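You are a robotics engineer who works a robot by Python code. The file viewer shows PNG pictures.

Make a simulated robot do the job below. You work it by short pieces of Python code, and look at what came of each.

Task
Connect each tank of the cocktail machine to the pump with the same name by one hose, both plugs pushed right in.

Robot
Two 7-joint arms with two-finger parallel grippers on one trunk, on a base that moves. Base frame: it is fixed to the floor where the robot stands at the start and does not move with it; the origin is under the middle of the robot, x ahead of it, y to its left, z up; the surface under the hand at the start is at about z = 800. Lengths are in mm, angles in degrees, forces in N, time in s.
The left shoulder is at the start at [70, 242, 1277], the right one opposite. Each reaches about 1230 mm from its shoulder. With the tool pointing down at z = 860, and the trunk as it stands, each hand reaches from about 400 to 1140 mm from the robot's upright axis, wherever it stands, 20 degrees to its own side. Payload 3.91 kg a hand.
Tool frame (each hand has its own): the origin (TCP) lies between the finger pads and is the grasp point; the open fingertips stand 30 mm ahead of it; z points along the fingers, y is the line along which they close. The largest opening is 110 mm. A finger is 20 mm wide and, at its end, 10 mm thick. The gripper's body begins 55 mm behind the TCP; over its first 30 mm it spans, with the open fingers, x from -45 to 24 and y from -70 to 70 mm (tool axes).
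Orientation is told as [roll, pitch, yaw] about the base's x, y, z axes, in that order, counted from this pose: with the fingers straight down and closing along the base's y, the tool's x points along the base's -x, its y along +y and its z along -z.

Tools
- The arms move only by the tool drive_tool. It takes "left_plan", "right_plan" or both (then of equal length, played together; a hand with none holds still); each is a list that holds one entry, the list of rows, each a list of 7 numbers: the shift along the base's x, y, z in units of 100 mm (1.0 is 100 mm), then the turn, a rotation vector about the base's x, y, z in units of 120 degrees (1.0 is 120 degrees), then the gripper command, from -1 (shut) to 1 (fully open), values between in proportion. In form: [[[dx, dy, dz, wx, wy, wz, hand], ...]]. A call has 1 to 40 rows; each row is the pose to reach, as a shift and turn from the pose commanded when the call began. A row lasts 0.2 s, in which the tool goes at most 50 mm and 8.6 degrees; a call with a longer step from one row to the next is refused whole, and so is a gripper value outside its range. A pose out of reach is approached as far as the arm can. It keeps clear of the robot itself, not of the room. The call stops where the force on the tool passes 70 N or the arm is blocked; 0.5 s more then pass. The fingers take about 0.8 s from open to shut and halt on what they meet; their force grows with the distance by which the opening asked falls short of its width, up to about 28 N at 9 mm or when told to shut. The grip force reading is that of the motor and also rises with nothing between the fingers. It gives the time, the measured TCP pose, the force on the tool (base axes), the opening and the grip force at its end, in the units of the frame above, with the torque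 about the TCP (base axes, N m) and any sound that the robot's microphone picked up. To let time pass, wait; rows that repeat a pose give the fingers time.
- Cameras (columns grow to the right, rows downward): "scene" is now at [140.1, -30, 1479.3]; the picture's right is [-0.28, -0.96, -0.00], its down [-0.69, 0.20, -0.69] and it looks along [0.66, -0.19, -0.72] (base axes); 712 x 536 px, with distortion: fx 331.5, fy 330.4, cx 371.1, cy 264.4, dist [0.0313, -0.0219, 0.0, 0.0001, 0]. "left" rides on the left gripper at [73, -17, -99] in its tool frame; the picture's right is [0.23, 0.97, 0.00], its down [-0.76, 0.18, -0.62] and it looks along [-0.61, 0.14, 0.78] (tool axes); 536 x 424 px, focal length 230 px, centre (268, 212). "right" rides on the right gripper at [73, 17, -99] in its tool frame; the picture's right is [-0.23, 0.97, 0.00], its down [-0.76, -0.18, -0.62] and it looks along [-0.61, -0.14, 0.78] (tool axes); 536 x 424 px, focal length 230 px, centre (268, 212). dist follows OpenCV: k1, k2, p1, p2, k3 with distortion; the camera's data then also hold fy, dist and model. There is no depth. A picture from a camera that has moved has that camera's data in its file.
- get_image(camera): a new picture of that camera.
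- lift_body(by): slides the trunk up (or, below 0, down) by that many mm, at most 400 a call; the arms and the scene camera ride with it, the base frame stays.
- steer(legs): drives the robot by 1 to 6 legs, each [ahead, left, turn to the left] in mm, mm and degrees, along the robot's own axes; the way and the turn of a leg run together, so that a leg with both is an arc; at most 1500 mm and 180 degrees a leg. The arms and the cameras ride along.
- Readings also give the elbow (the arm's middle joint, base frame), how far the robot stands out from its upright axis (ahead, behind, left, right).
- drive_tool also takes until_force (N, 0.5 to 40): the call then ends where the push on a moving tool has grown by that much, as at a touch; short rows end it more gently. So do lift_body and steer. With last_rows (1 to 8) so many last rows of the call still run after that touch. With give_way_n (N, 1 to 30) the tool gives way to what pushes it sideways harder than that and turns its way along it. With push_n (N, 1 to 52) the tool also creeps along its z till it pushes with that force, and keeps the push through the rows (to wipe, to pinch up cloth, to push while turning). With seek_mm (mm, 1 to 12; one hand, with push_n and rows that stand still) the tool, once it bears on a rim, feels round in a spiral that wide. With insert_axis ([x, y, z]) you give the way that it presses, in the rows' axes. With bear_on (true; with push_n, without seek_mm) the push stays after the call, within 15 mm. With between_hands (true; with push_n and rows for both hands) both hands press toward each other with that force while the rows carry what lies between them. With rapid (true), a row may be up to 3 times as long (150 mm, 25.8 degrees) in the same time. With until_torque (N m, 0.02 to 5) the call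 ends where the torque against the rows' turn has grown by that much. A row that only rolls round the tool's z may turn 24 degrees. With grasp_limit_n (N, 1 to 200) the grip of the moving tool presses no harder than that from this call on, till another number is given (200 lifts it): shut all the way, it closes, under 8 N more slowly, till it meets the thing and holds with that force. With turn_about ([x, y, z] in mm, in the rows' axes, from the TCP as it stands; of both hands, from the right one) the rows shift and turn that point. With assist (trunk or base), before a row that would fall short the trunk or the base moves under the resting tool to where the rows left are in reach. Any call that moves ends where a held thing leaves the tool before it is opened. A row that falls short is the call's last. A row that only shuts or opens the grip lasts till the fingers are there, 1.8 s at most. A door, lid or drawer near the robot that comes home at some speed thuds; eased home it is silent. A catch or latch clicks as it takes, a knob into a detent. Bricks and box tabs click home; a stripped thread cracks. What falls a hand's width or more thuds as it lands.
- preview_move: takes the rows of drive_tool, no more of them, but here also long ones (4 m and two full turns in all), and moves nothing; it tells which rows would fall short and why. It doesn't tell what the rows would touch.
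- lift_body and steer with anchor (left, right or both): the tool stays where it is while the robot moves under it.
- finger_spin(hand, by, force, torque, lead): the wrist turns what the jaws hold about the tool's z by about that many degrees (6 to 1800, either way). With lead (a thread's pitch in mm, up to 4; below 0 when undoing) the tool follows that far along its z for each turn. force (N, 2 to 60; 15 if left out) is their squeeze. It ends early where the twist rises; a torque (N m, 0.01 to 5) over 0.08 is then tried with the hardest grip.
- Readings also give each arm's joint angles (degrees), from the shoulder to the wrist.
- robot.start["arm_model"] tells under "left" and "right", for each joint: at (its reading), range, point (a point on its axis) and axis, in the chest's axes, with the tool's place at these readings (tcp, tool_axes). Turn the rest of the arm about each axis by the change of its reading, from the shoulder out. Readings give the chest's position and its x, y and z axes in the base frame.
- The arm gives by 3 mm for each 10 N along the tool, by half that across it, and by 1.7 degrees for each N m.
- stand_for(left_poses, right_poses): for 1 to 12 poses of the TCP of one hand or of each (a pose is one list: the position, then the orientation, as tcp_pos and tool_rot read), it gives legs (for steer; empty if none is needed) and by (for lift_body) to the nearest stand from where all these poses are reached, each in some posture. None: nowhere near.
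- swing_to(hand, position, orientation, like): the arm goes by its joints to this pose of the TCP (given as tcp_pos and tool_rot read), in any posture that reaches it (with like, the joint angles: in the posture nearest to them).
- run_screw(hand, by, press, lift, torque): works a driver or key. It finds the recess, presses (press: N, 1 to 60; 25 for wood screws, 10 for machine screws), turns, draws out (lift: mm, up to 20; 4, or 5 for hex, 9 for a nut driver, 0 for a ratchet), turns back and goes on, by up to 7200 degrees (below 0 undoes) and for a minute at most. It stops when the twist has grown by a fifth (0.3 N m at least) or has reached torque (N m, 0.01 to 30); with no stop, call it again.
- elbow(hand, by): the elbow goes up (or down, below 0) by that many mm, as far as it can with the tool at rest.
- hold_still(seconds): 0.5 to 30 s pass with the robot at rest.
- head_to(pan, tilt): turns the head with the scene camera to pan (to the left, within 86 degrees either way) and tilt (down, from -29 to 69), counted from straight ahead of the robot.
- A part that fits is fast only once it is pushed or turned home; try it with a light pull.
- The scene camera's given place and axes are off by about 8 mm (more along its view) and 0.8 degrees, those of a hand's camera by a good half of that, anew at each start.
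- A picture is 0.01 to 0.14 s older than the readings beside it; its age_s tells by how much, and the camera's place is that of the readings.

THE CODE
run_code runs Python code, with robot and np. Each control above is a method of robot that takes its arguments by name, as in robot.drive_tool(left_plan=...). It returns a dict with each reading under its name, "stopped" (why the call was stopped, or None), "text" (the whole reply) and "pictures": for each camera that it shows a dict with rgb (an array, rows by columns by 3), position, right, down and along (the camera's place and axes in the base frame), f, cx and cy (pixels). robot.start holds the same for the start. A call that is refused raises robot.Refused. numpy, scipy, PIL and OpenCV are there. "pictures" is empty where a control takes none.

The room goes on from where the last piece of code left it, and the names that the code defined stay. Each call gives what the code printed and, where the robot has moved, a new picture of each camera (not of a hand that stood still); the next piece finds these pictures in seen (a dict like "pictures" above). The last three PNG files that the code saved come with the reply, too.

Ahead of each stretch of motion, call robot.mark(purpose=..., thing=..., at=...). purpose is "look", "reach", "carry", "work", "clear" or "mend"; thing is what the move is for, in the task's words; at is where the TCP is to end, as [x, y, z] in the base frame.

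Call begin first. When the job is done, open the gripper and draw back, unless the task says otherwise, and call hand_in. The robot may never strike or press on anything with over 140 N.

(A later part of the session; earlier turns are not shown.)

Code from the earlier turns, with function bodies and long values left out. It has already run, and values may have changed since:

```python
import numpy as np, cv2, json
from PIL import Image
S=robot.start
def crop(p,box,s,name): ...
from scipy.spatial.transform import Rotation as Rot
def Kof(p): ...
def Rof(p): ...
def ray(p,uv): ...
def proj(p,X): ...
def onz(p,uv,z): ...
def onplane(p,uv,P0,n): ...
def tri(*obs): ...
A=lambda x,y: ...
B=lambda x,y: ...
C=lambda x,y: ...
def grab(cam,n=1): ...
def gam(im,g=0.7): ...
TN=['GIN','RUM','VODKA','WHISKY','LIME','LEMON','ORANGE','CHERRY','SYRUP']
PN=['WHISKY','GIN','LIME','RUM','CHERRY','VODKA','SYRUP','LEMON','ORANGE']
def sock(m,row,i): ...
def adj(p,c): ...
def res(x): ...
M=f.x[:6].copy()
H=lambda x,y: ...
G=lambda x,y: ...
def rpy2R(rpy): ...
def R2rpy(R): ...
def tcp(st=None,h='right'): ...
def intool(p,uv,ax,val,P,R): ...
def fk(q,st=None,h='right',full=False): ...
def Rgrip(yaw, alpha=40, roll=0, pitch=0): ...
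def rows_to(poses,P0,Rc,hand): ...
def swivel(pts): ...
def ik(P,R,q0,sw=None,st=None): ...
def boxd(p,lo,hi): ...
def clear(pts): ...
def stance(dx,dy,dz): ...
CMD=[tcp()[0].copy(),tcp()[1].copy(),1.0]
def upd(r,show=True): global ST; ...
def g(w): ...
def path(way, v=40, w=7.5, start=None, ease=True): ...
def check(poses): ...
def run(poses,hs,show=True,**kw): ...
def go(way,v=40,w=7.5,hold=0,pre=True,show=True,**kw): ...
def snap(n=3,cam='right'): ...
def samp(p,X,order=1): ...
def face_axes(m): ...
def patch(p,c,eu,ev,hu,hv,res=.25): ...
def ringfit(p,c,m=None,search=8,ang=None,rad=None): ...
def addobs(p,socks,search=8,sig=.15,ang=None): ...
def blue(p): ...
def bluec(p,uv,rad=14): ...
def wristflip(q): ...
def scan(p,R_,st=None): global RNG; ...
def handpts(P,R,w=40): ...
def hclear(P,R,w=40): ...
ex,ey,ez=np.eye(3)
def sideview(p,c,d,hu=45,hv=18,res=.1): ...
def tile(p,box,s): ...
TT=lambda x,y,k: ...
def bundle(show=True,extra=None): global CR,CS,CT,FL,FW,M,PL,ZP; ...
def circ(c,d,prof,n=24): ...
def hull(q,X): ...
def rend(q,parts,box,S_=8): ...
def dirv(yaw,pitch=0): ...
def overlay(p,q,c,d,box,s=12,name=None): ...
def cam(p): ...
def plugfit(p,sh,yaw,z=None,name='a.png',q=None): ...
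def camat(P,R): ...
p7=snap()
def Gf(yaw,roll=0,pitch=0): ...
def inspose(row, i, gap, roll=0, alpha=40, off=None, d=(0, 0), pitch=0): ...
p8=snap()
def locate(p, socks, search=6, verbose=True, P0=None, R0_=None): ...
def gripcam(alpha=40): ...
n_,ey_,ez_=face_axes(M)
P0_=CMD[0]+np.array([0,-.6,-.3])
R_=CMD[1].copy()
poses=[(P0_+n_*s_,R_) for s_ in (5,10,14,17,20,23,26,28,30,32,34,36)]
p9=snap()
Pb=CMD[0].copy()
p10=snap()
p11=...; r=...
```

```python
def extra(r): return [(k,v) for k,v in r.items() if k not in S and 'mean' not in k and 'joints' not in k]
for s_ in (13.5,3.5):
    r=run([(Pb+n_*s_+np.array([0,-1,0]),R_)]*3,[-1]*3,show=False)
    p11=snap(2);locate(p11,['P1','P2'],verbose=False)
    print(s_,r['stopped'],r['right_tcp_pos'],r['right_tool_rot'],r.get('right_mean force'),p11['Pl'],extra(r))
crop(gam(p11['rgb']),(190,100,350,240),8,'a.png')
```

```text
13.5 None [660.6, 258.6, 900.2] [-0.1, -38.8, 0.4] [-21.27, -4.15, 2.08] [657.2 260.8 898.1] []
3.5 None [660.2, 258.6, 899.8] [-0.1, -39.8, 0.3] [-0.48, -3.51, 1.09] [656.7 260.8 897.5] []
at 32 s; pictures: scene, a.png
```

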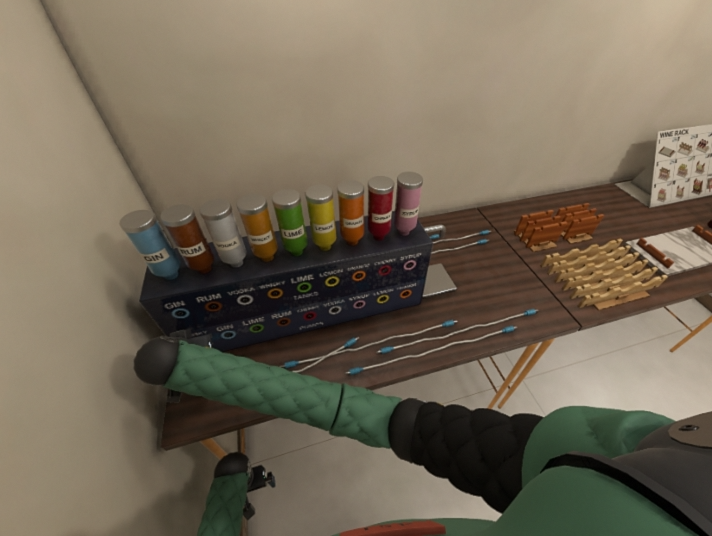

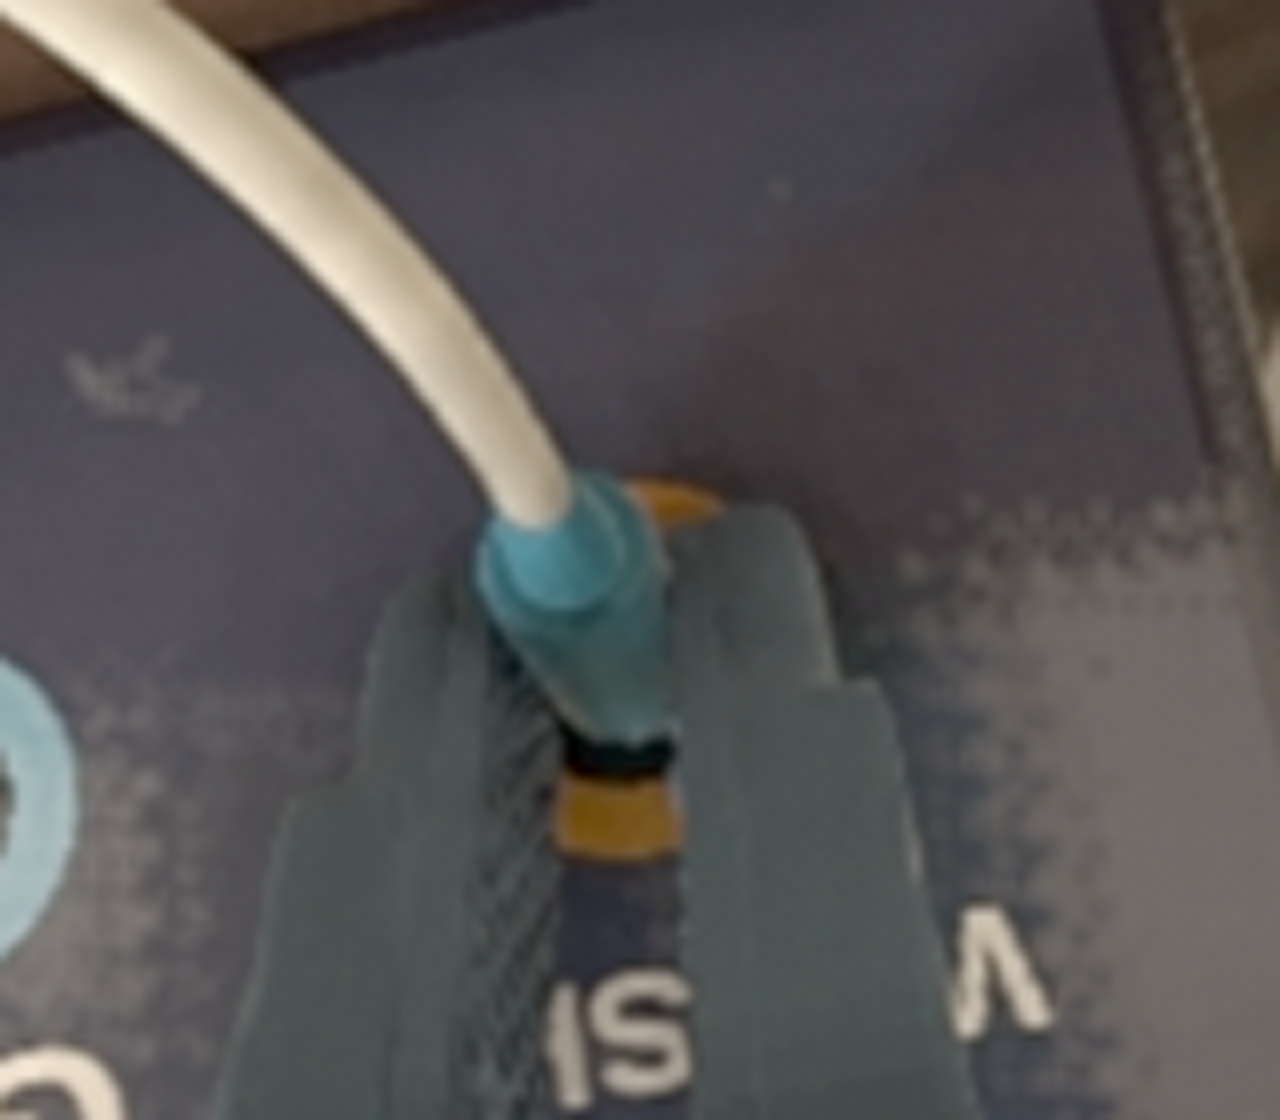

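```python
r=run([(Pb+n_*1.5+np.array([0,-1.8,-.4]),R_)]*3,[-1]*3,show=False)
p11=snap(2);locate(p11,['P1','P2'],verbose=False)
print(r['stopped'],r['right_tcp_pos'],r.get('right_mean force'),p11['Pl'],extra(r))
ZP=806.8;ZT=799.8
def topview(p,x0=480,x1=700,y0=-720,y1=340,z=None,res=.7,name='a.png',grid=50,q=None):
    q=q or cam(p);z=ZP if z is None else z
    c=np.array([(x0+x1)/2,(y0+y1)/2,z]);im=gam(patch(q,c,-ey,-ex,(y1-y0)/2,(x1-x0)/2,res)).copy()
    for y in np.arange(np.ceil(y0/grid)*grid,y1,grid):
        u=int((y1-y)/res);cv2.line(im,(u,0),(u,8),(255,255,0),1);cv2.putText(im,str(int(y)),(u-14,22),0,.4,(255,255,0),1)
    for x in np.arange(np.ceil(x0/grid)*grid,x1,grid):
        v=int((x1-x)/res);cv2.line(im,(0,v),(8,v),(255,255,0),1);cv2.putText(im,str(int(x)),(10,v+4),0,.4,(255,255,0),1)
    if name: Image.fromarray(im).save(name)
    return im
s2=snap(4,'scene');topview(s2,y0=-450,y1=200,res=.45)
print(plugfit(s2,[625,-130],-60,name='b.png'))
```

```text
None [659.9, 258.4, 899.6] [7.7, -0.04, 0.11] [656.4 260.6 897.4] []
(array([ 623.2, -128. ,  806.8]), np.float64(-69.07759870662822), np.float64(7.87))
at 33 s; pictures: scene, a.png, b.png
```

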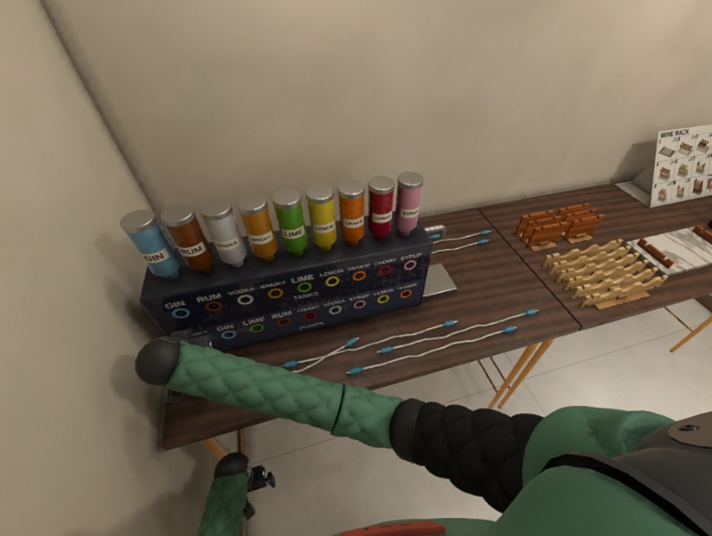

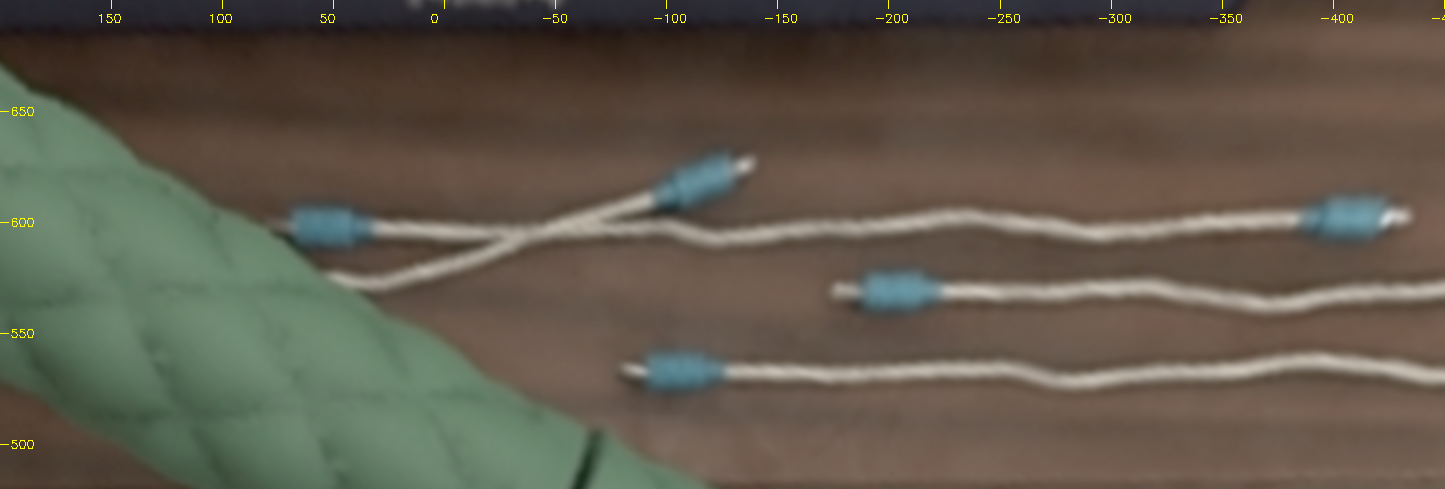

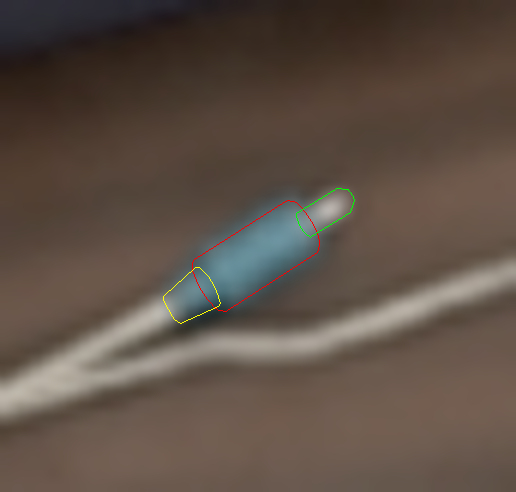

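```python
def geom(alpha):
    a=np.radians(alpha);lo=29.65*np.sin(a)-9.3*np.cos(a);fr=29.65*np.sin(a)+9.3*np.cos(a);dp=29.65*np.cos(a)+9.3*np.sin(a)
    return fr+4.0,dp   # shoulder ahead of TCP, depth of the lowest corner
def grasppose(sh,yaw,alpha,clr=1.0):
    ah,dp=geom(alpha);P_=np.array([sh[0],sh[1],ZT+dp+clr])-ah*dirv(yaw);return P_,Rgrip(yaw,alpha)
print(geom(40),geom(30))
Pg,Rg=grasppose([623,-128],-70,30);print(Pg,scan(Pg,Rg))
pre=Pg+np.array([0,0,38])-12*dirv(-70)
Pnow=CMD[0]+n_*1.5
w=[(Pnow+np.array([-32,0,42]),R_,g(30)),([595,100,960],Rgrip(-25,34),g(28)),([605,-50,910],Rgrip(-62,30),g(24)),(pre,Rg,g(24))]
poses,hs=path(w);print(check(poses),min(hclear(*x,28)[1] for x in poses[2:]),len(poses))
print(robot.preview_move(right_plan=[rows_to(poses+[(Pg,Rg)],CMD[0],CMD[1],0)])['text'])
```

```text
(np.float64(30.182865948212385), np.float64(28.691142508562514)) (np.float64(26.879036255195278), np.float64(30.327653222208603))
[ 613.8 -102.7  831.1] 20:q7=-80,A-1,B0,c108 | 35:q7=-67,A-15,B0,c108 | 50:q7=-53,A-1,B0,c108 | 65:q7=-41,A5,B5,c108 | 80:q7=-30,A11,B11,c108 | 95:q7=-21,A20,B13,c108 | 110:q7=-14,A21,B5,c103
(('mach', 112), array([   5.,   -1.,  -25.,  108.,  -32., -113.,   83.]), np.float64(0.0)) 27 14
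every row is in reach
at 33 s; pictures: scene
```

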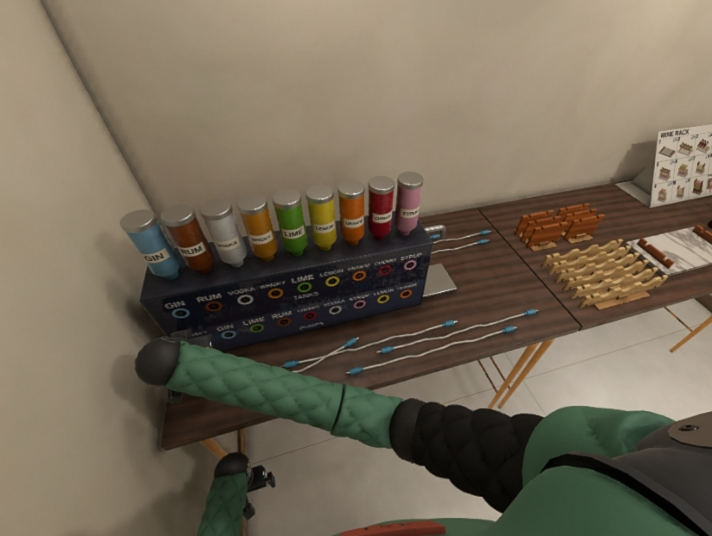

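```python
robot.mark(purpose='clear',thing='plug in the WHISKY pump',at=[float(x) for x in w[0][0]])
Pz=Pb+n_*4.2+np.array([0,-1.8,-.4])
r=run([(Pz,R_)]*3,[-1,g(28),g(28)],show=False);print(r['right_grip_width'],r['right_contact_force'],extra(r))
robot.mark(purpose='reach',thing='free plug of the WHISKY hose',at=[float(x) for x in Pg])
r=go(w);p12=snap();s3=snap(3,'scene')
print(plugfit(p12,[623,-128],-70,name='a.png'))
crop(gam(s3['rgb']),(130,240,400,440),5,'b.png')
```

```text
28.3 [0.4, 0.1, -0.5] []
t 37.4 stop None | P [609.9, -90.6, 868.9] [-0.2, -30.0, -69.9] F [0.5, 0.5, 1.3] w 24.0 0.0
   q [2.8, -6.5, -21.9, 108.4, -37.4, -110.1, 78.1] sw -6 ('mach', 115) chest [6.3, 0.9, 1405.0]
   + right joints allow a turn about the tool's z of [0.0, -260.0]
(array([ 624.2, -131.3,  806.8]), np.float64(-70.13441931121494), np.float64(31.32))
at 37 s; pictures: scene, right, a.png, b.png
```

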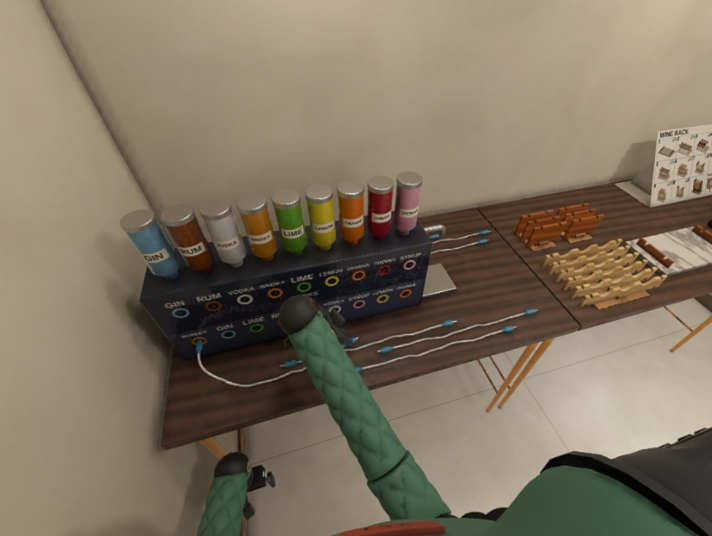

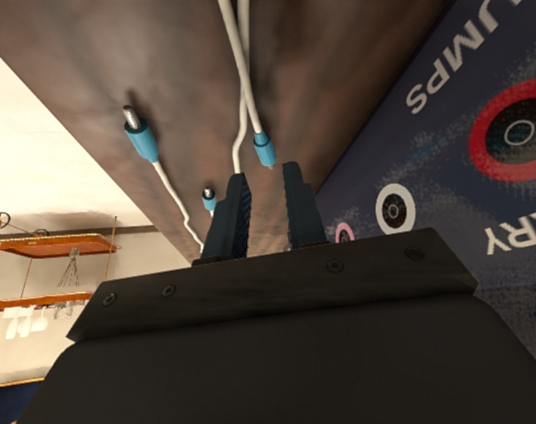

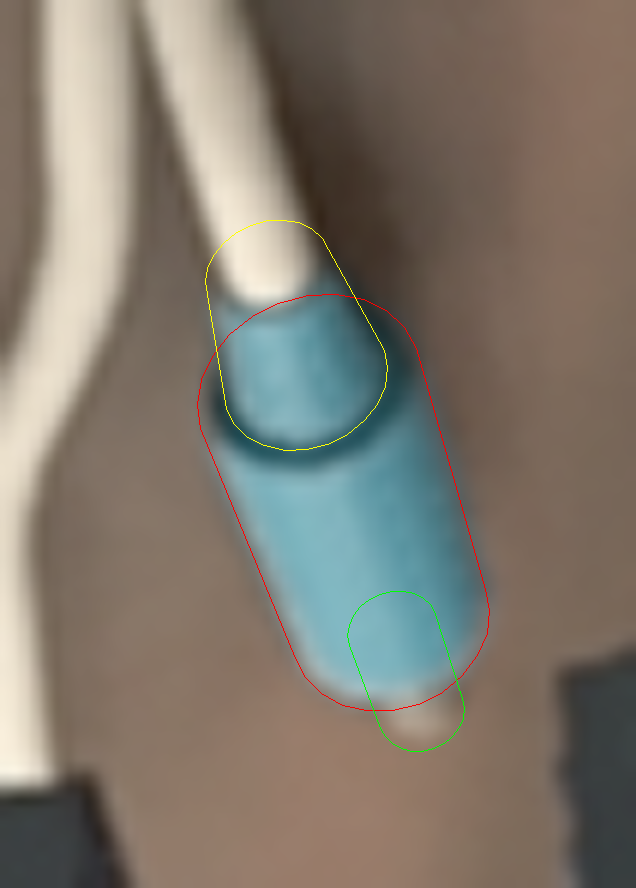

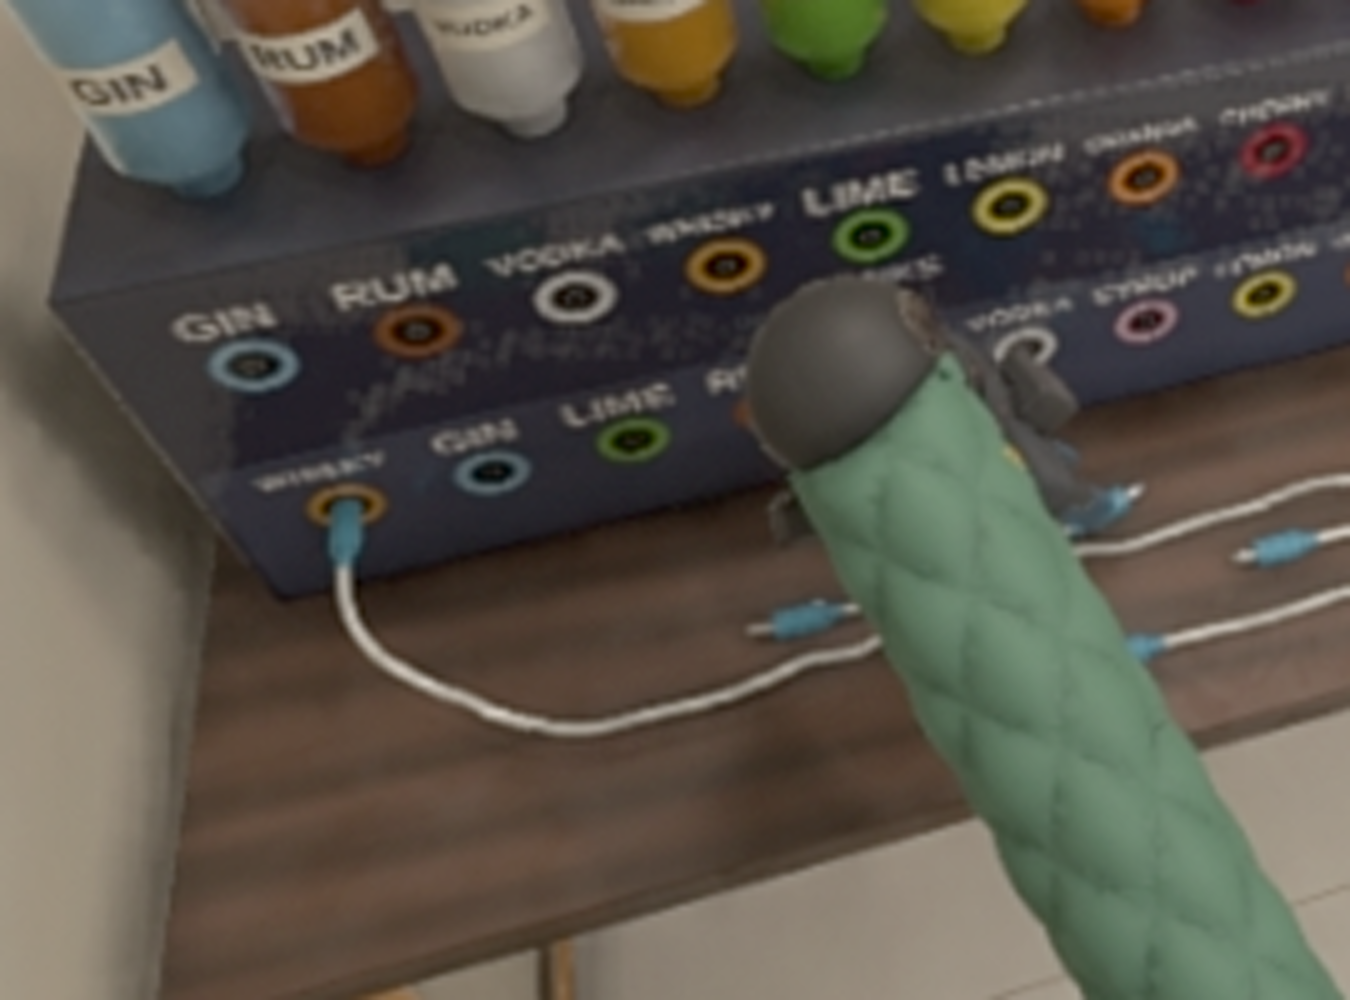

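```python
def est(p):
    q=cam(p);Rc=Rof(q).T@Rof(CT);Pc=q['position']-Rc@CT['position']
    return (Pc+p['P'])/2,Rot.from_matrix([Rc,p['R']]).mean().as_matrix()
def findplug(p,sh,yaw,name='a.png'):
    Pm,Rm=est(p);return plugfit(p,sh,yaw,q=camat(Pm,Rm),name=name)
def grasp(p,sh,yaw,alpha,wd=24,side=0,clr=1.0,close=True):
    Pg,Rg=grasppose(sh,yaw,alpha,clr);Pg=Pg+side*dirv(yaw+90)
    e=est(p)[0]-CMD[0];print('pose err',e);Pg=Pg-e*np.array([1,1,.5])
    poses,hs=path([(Pg+[0,0,14],Rg,g(wd)),(Pg,Rg,g(wd))],v=7,ease=False)
    r=run(poses,hs,until_force=3)
    if r['stopped']: CMD[1]=Rg;print('STOPPED',Pg);return r
    if close:
        r=run([(Pg,Rg)]*2,[-1,-1])
    return r
sh,yaw,_=findplug(p12,[624,-131],-70,None);print(sh,yaw)
r=grasp(p12,sh+0*dirv(yaw),yaw,30,22,side=1.0)
p13=snap();qg=gripcam(30)
Image.fromarray(np.hstack([overlay(p13,qg,np.array(o),dirv(0),(240,140,290,205),12) for o in ([26.9,0,-24.3],)])).save('a.png')
```

```text
[ 624.8 -132.4  806.8] -70.29806119769134
pose err [-0.3  1.7 -0.5]
t 39.7 stop None | P [617.6, -107.1, 831.9] [-0.1, -30.3, -70.6] F [-0.1, 1.0, -0.2] w 23.0 0.1
   q [2.1, -5.7, -20.2, 105.2, -36.5, -105.9, 79.7] sw -5 ('mach', 107) chest [6.4, 1.0, 1405.0]
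   + right joints allow a turn about the tool's z of [0.0, -270.0]
t 41.1 stop None | P [617.9, -107.0, 831.2] [0.0, -30.1, -70.7] F [-1.0, -0.5, 0.7] w 12.6 27.9
   q [2.1, -5.7, -20.0, 105.2, -36.2, -105.7, 79.7] sw -5 ('mach', 106) chest [6.2, 1.0, 1405.0]
   + left_mean force [-0.01, 0.07, -0.21]
   + right_mean force [0.04, -0.18, 1.05]
   + right joints allow a turn about the tool's z of [0.0, -270.0]
at 41 s; pictures: scene, right, a.png
```

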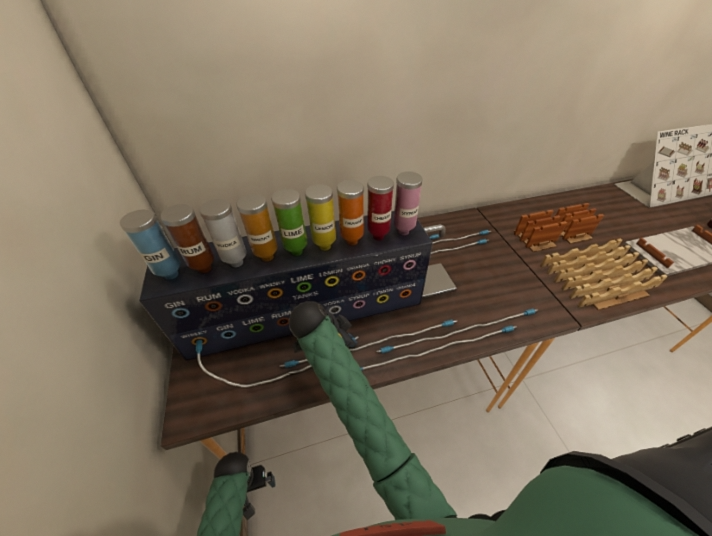

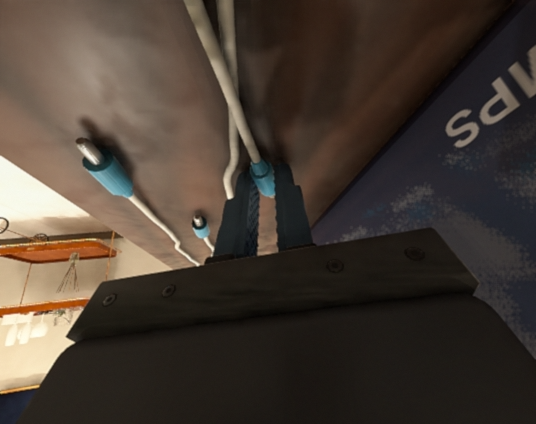

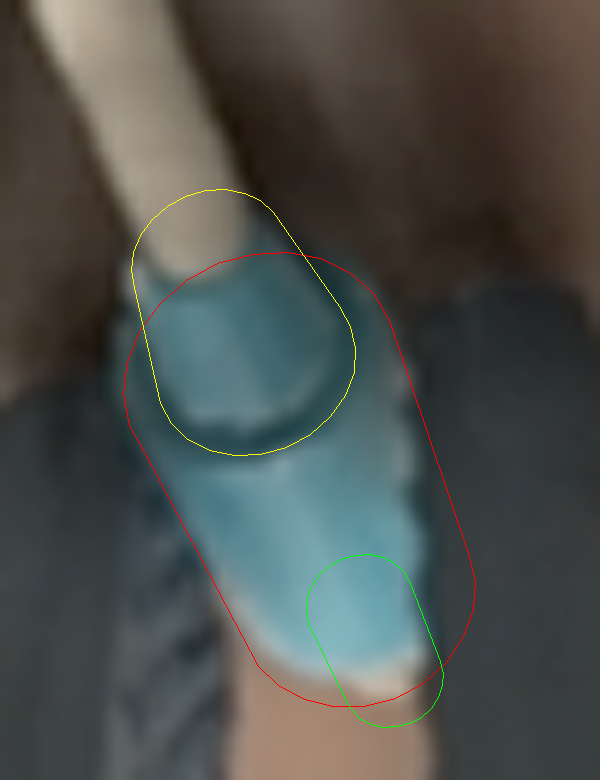

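```python
Image.fromarray(np.hstack([overlay(p13,qg,np.array(o[:3]),dirv(0,o[3]),(245,148,282,205),11) for o in ([24.5,0,-24.3,0],[24.5,-.3,-24.3,-2],[25.5,-.3,-24.8,-2.5],[23.5,-.3,-24.3,-3])])).save('a.png')
qg4=gripcam(40)
Image.fromarray(np.hstack([overlay(p,qg4,np.array(o[:3]),dirv(0,o[3]),(245,148,282,205),11) for p,o in ((p7,[29.4,0,-24.3,0]),(p8,[29.4,-.3,-24.3,0]),(p8,[29.4,-.3,-23.7,0]),(p11,[29.4,-.3,-24.3,0]))])).save('b.png')
```

```text
at 41 s; pictures: a.png, b.png
```

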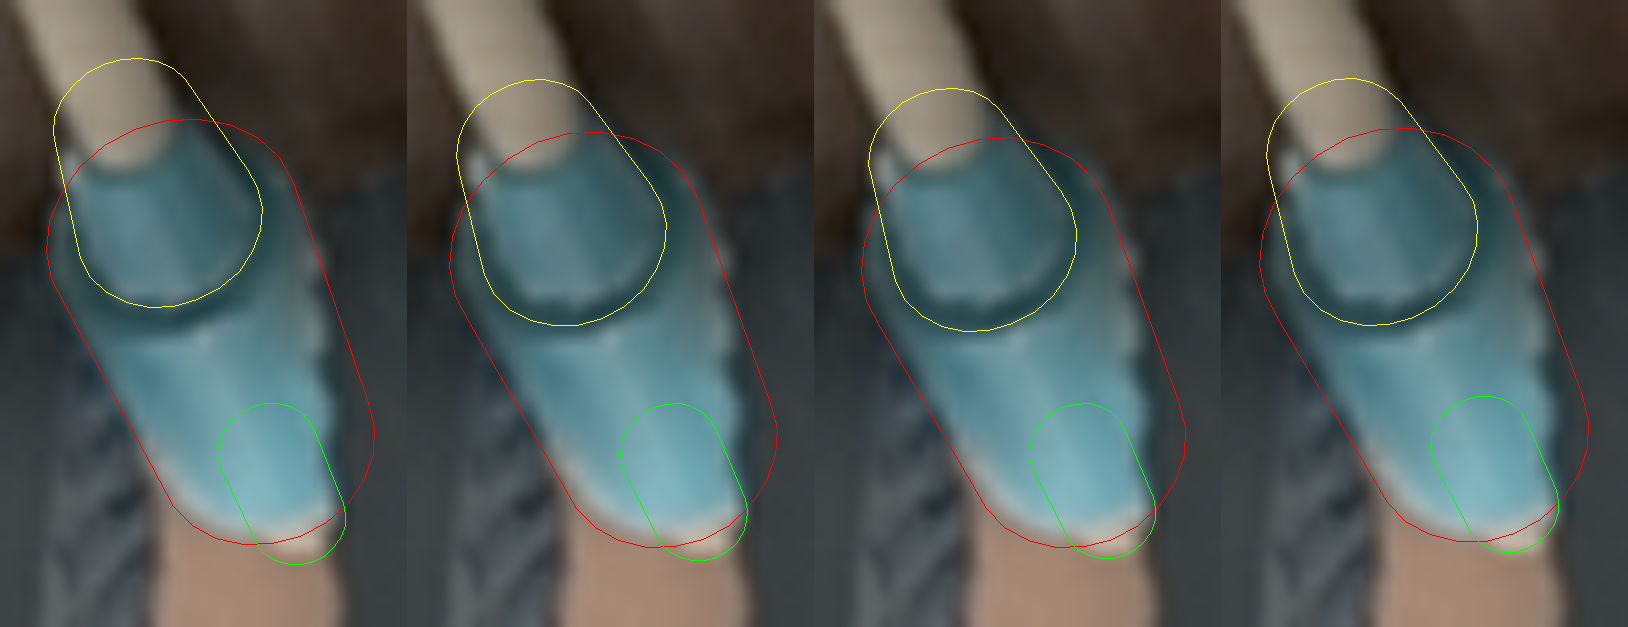

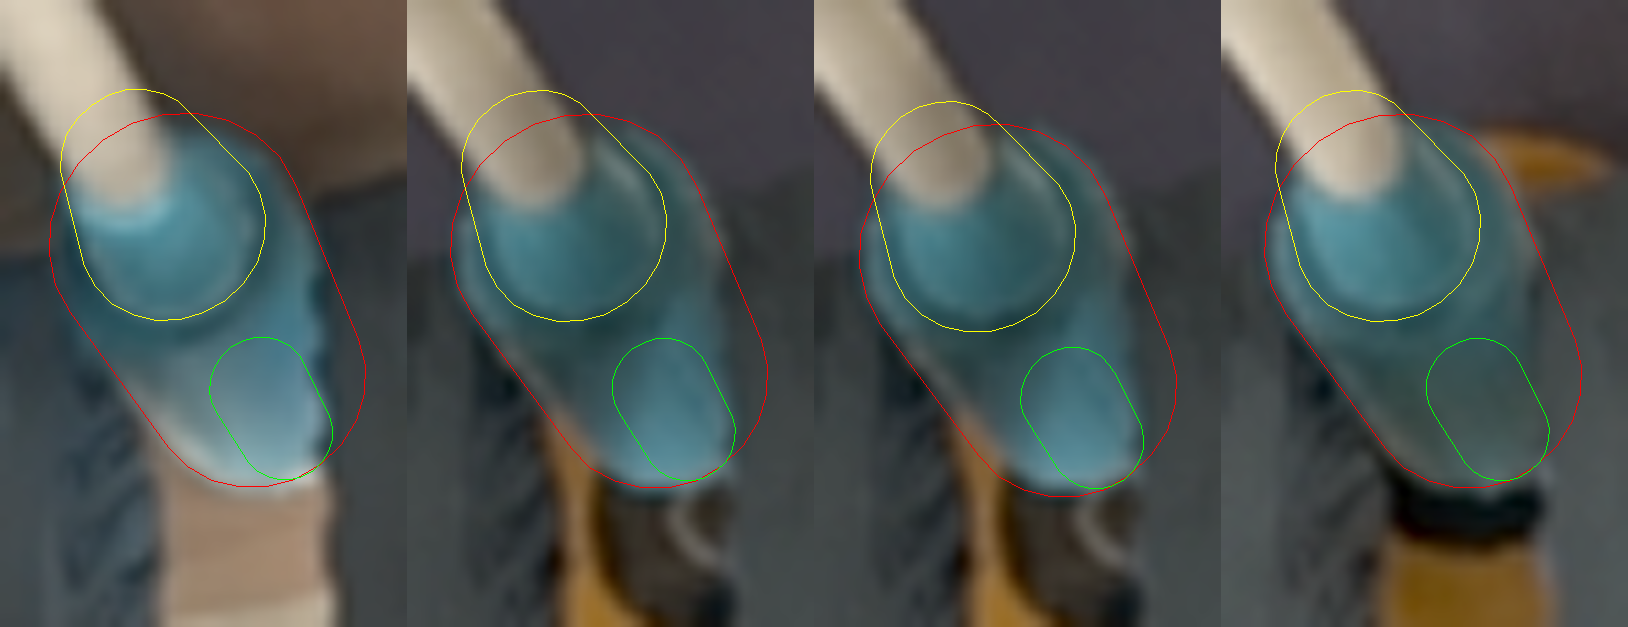

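```python
robot.mark(purpose='mend',thing='grip on the free plug of the WHISKY hose',at=[float(x) for x in CMD[0]-4*dirv(-70.3)])
P_,R_=CMD[0].copy(),CMD[1].copy();Pn=P_-4*dirv(-70.3)
r=run([(P_,R_),(Pn,R_),(Pn,R_),(Pn,R_)],[g(19),g(19),g(19),-1])
p14=snap()
OFF=np.array([28.3,-.3,-24.3])
Pi,Ri=inspose('T',3,25,alpha=30)
robot.mark(purpose='carry',thing='WHISKY hose to the WHISKY tank',at=[float(x) for x in inspose('T',3,0,alpha=30)[0]])
w=[(Pn+[-6,10,45],Rgrip(-64,30),-1),([605,-10,965],Rgrip(-25,30),-1),(Pi,Ri,-1)]
poses,hs=path(w);print(check(poses),min(hclear(*x,14)[1] for x in poses[2:]),Pi)
if 11<r['right_grip_width']<14:
    r=go(w);p15=snap();s4=snap(2,'scene')
    Image.fromarray(np.hstack([overlay(p,qg,np.array(o[:3]),dirv(0,o[3]),(245,148,282,205),11) for p,o in ((p14,[28.3,-.3,-24.3,-1]),(p15,[28.3,-.3,-24.3,-1]))])).save('a.png')
    crop(gam(p15['rgb']),(0,60,536,300),3,'b.png')
```

```text
t 43.0 stop None | P [616.9, -102.9, 831.1] [0.0, -30.2, -70.6] F [0.7, -0.1, 1.4] w 12.6 27.6
   q [2.1, -6.0, -20.3, 105.0, -36.6, -105.8, 79.9] sw -6 ('mach', 107) chest [6.4, 1.0, 1405.0]
   + left_mean force [-0.08, 0.05, 0.1]
   + right_mean force [0.57, -0.36, 0.77]
   + right joints allow a turn about the tool's z of [0.0, -270.0]
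(('mach', 114), array([  15.,    0.,  -36.,  119.,   -9., -106.,   32.]), np.float64(0.0)) 30 [ 635.2   50.7 1017.7]
t 45.6 stop None | P [636.8, 53.4, 1017.3] [-0.2, -29.9, 0.7] F [0.4, -0.1, -0.2] w 12.6 27.7
   q [12.6, -2.9, -34.2, 118.9, -12.4, -105.4, 28.5] sw 5 ('tanks', 176) chest [6.7, 2.2, 1406.8]
   + right joints allow a turn about the tool's z of [10.0, -310.0]
at 46 s; pictures: scene, right, a.png, b.png
```

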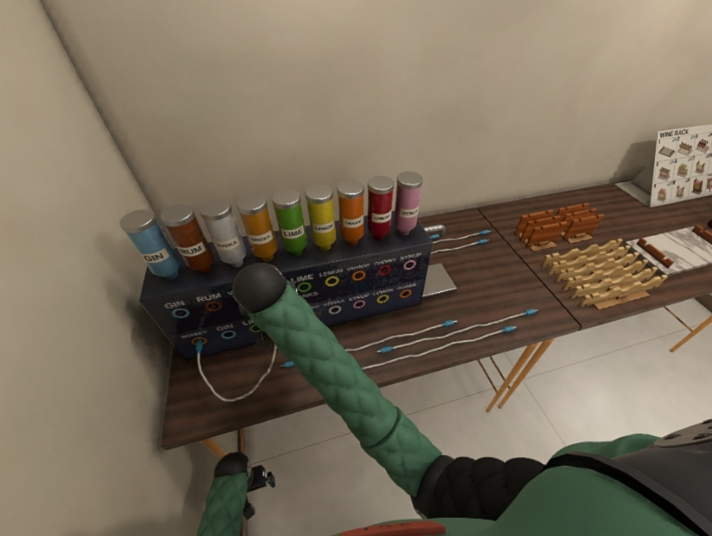

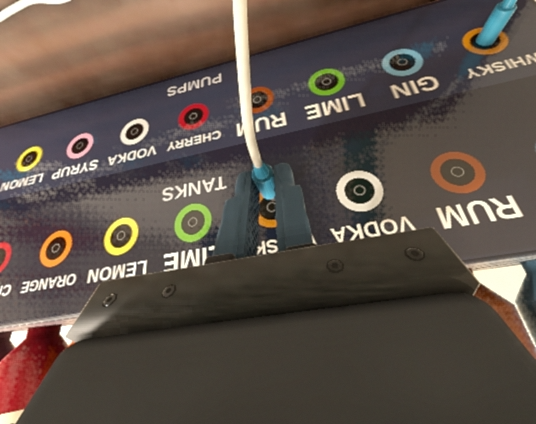

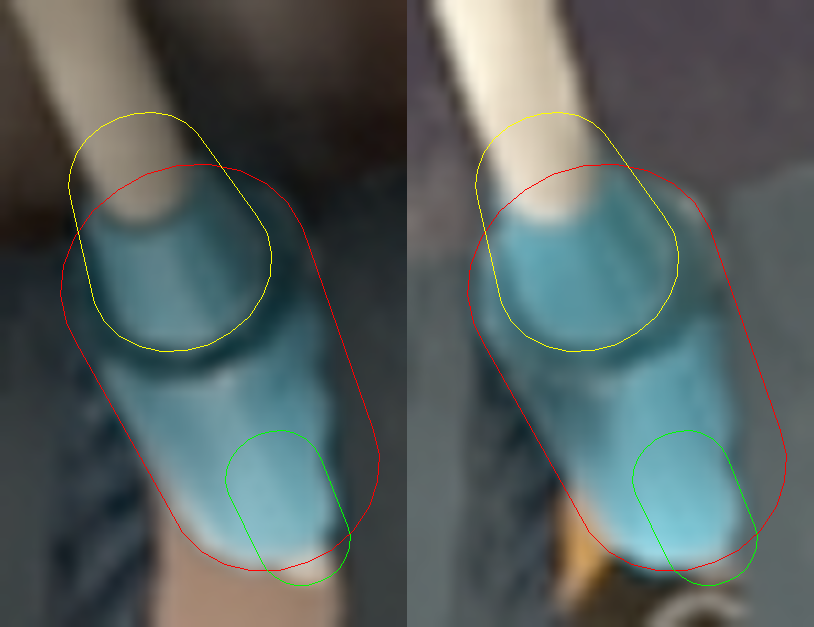

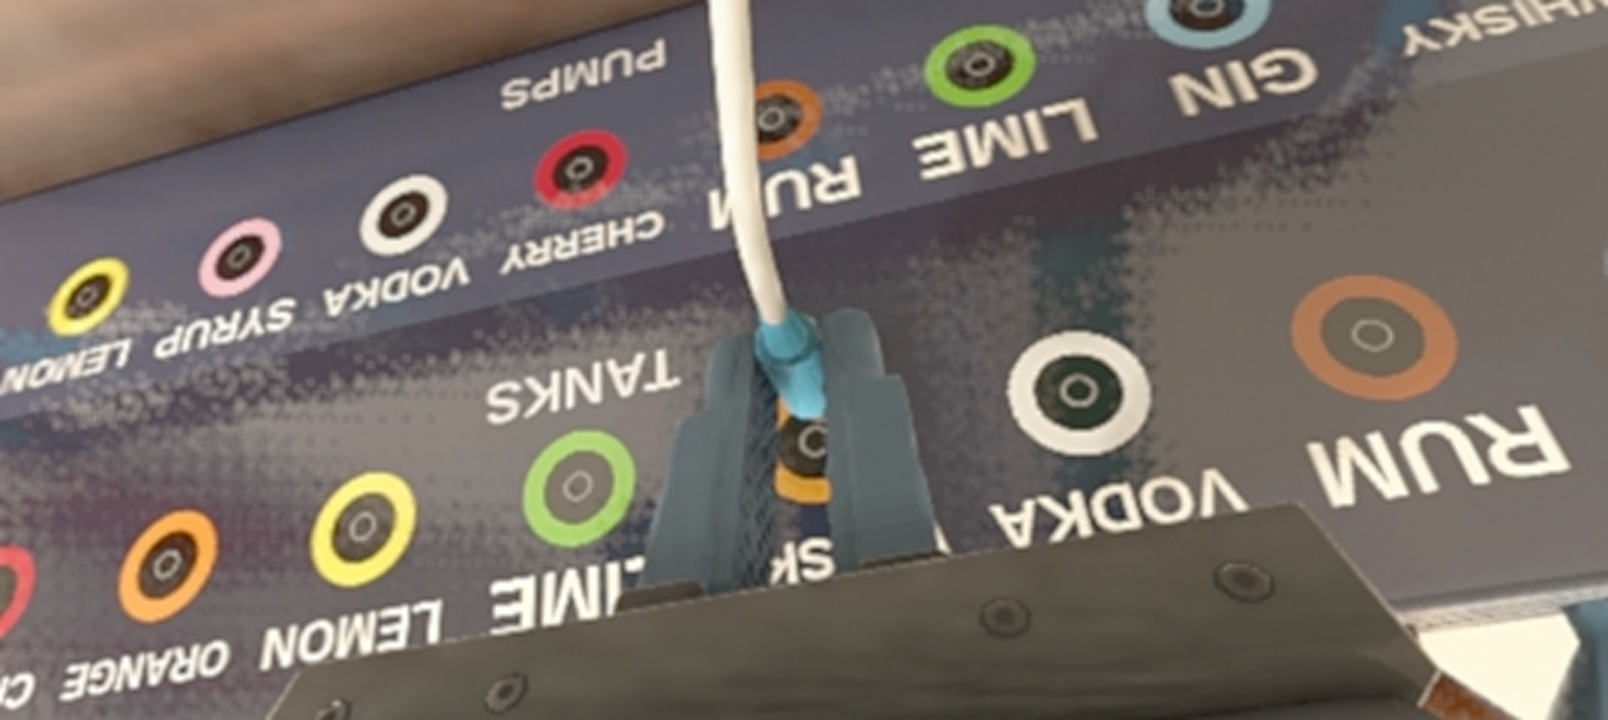

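```python
addobs(p15,[('T',i) for i in (1,2,4,5,6)]+[('P',i) for i in (1,2,4,5,6,7)],7,.12)
addobs(p8,[('P',1),('P',2),('P',3)],7,.15)
bundle();print('ZP fit',ZP);ZP=806.8
Pl,Rl=locate(p15,['T1','T2','T4','T5','T6','P1','P2','P4','P5']);print(Pl,R2rpy(Rl),CMD[0])
locate(p11,['P1','P2'],verbose=False);print('seated offset of first plug',Gf(M[3]).T@(sock(M,'P',0)-p11['Pl']))
def sockview(p,row,i,name='b.png'):
    n_,ey_,ez_=face_axes(M)
    im=gam(patch(camat(p['Pl'],p['Rl'])|{'rgb':p['rgb']},sock(M,row,i),-ey_,-ez_,30,25,.1)).copy()
    for rr in (172,103,40): cv2.circle(im,(300,250),rr,(255,0,0),1)
    if name: Image.fromarray(im).save(name)
    return im
sockview(p15,'T',3)
def gripview(p,alpha,offs,name='a.png'):
    im=np.hstack([overlay(p,gripcam(alpha),np.array(o[:3]),dirv(0,o[3]),(245,148,282,205),11) for o in offs])
    if name: Image.fromarray(im).save(name)
    return im
Image.fromarray(np.hstack([gripview(p15,30,[[28.3,-.3,-24.3,-1],[28.3,-.3,-24.3,-2]],None),gripview(p11,40,[[*(Gf(M[3]).T@(sock(M,'P',0)-p11['Pl'])),0]],None)])).save('a.png')
```

```text
M [688.43 -22.12 873.46   0.36  69.89 120.04] [0.44 0.57 1.25 0.07 0.07 0.14] 
ZP 808.8725118921824 1.3800523361631782 
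CS [ -0.64  -0.34 -15.     0.65   0.93  -0.23] 
CR [ 0.61 -1.18 -6.78  0.02  0.03  0.5 ] [0.51 1.17 0.49 0.05 0.07 0.05] 
fing [ 9.25 29.41 -3.09 -1.11  1.42] [  75.9    18.98 -102.6 ] 
rms 0.40686305057661837 0.5143654053377795 1.2267559126948875
{-2: array([0.01, 0.  , 0.01, 0.01, 0.02, 0.02]), -1: array([ 0.25,  0.14, -0.08, -0.01,  0.02,  0.14]), 2: array([ 0.07,  0.27,  0.79, -0.03,  0.07,  0.01]), 1: array([-0.02, -0.01, -0.05,  0.  , -0.01, -0.02]), 3: array([-0.16,  0.08, -0.18, -0.01,  0.02,  0.03]), 4: array([ 0.06, -0.76, -0.51,  0.07, -0.01,  0.06]), 5: array([-0.24,  0.74, -0.22, -0.03, -0.02, -0.02]), 21: array([ 0.59, -0.31, -0.38,  0.  , -0.01, -0.07]), 8: array([-0.04, -0.5 , -0.22,  0.04, -0.04,  0.  ]), 0: array([-0.15, -0.01, -0.12,  0.03, -0.06,  0.02])}
ZP fit 808.8725118921824
   T1 [456.8 171.5] [-0.7  1.3] 94
   T2 [358.8 190. ] [-0.1  1.2] 263
   T4 [192.3 221.7] [1.9 1.2] 145
   T5 [120.5 235.3] [2.7 1.1] 220
   T6 [ 55.4 247.7] [3.8 1. ] 211
   P1 [401.6  61.7] [-0.9  3. ] 157
   P2 [325.9  81.3] [-0.1  2.9] 160
   P4 [192.9 115.8] [2.  2.9] 155
   P5 [133.9 131. ] [3.  2.9] 280
  corr [-2.2  -0.56 -0.15 -0.05  0.07 -0.04] res [-0.23 -0.03  0.08  0.02 -0.1   0.    0.06  0.02 -0.07  0.09  0.06 -0.07  0.17 -0.03  0.01 -0.02  0.06  0.  ] Pc-Pp [-3.73 -2.52 -0.11]
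[ 632.7   51.6 1017.1] [ -0.2 -29.8   0.6] [ 635.2   50.7 1017.7]
seated offset of first plug [ 29.9   0.  -24.1]
at 46 s; pictures: b.png, a.png
```

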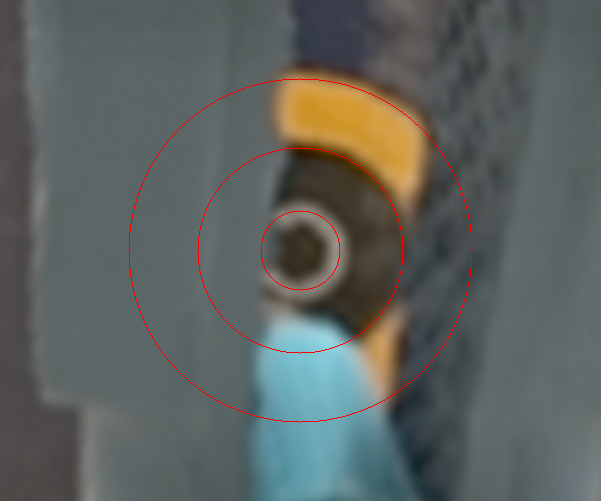

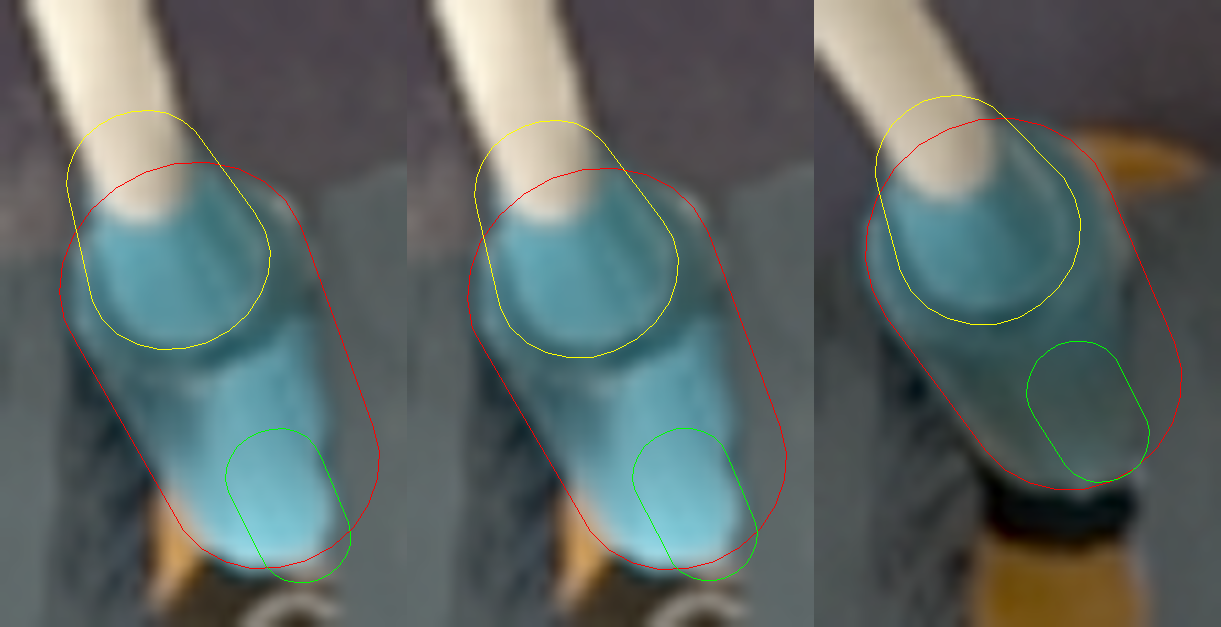

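```python
def insert(p,row,i,off,alpha,roll=0,pitch=0,F=19,d=(0,0)):
    global INS
    n_=face_axes(M)[0]
    Pt,Rt=inspose(row,i,0,roll,alpha,np.array(off,float),d=d,pitch=pitch)
    Ps=CMD[0]+(Pt-p['Pl']);dR=Rot.from_matrix(Rt@p['Rl'].T);Rs=dR.as_matrix()@CMD[1]
    gap=(Pt-p['Pl'])@n_;print('gap',round(gap,1),'lateral',(Pt-p['Pl'])-gap*n_,'turn',dR.as_rotvec(degrees=True))
    robot.mark(purpose='work',thing='push the plug into the %s %s'%((TN if row=='T' else PN)[i],'tank' if row=='T' else 'pump'),at=[float(x) for x in Ps])
    gs=[x for x in (gap-3,20,16.5,13,9.5,6,3,0,-2.5,-5,-7,-9,-11,-12.5) if x<=gap-3]
    gs=[gs[0]]+[x for x in gs[1:] if x<gs[0]-1.5]
    r=run([(Ps-x*n_,Rs) for x in gs],[-1]*len(gs),until_force=F);CMD[1]=Rs
    INS=dict(Ps=Ps,Rs=Rs,row=row,i=i,off=np.array(off,float),alpha=alpha,roll=roll,pitch=pitch,heard=r.get('heard'))
    return r
def after(socks):
    p=snap();locate(p,socks,verbose=False)
    o=Gf(M[3],INS['roll'],INS['pitch']).T@(sock(M,INS['row'],INS['i'])-p['Pl']);print('socket in grip frame',o,'planned',INS['off'],'heard',INS['heard'],'fingers front',round(geom(INS['alpha'])[0]-4,1))
    return p,o
r=insert(p15,'T',3,[28.5,-.2,-24.3],30,pitch=-2)
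p16,o=after(['T1','T2','T4','T5','P2','P4']);gripview(p16,30,[[*o,-2]])
```

```text
gap 25.9 lateral [ 0.  -4.  -0.3] turn [ 0.2 -2.2 -0.2]
t 48.4 stop stopped in row 12 (right hand): the force on the tool changed by as much as was asked; the commanded pose now lies on the row's line, as far along as the tool got | P [661.9, 48.0, 1018.1] [0.2, -31.6, 0.2] F [-3.5, -1.6, 1.4] w 12.5 27.5
   q [14.0, -2.8, -33.0, 116.9, -11.9, -102.6, 28.3] sw 6 ('tanks', 156) chest [6.3, 1.8, 1406.9]
   + right joints allow a turn about the tool's z of [10.0, -310.0]
   + heard snap
   + stopped in row 12 (right hand) the force on the tool changed by as much as was asked; the commanded pose now lies on the row's line, as far along as the tool got
socket in grip frame [ 28.9  -0.6 -25. ] planned [ 28.5  -0.2 -24.3] heard snap fingers front 22.9
at 48 s; pictures: scene, right, a.png
```

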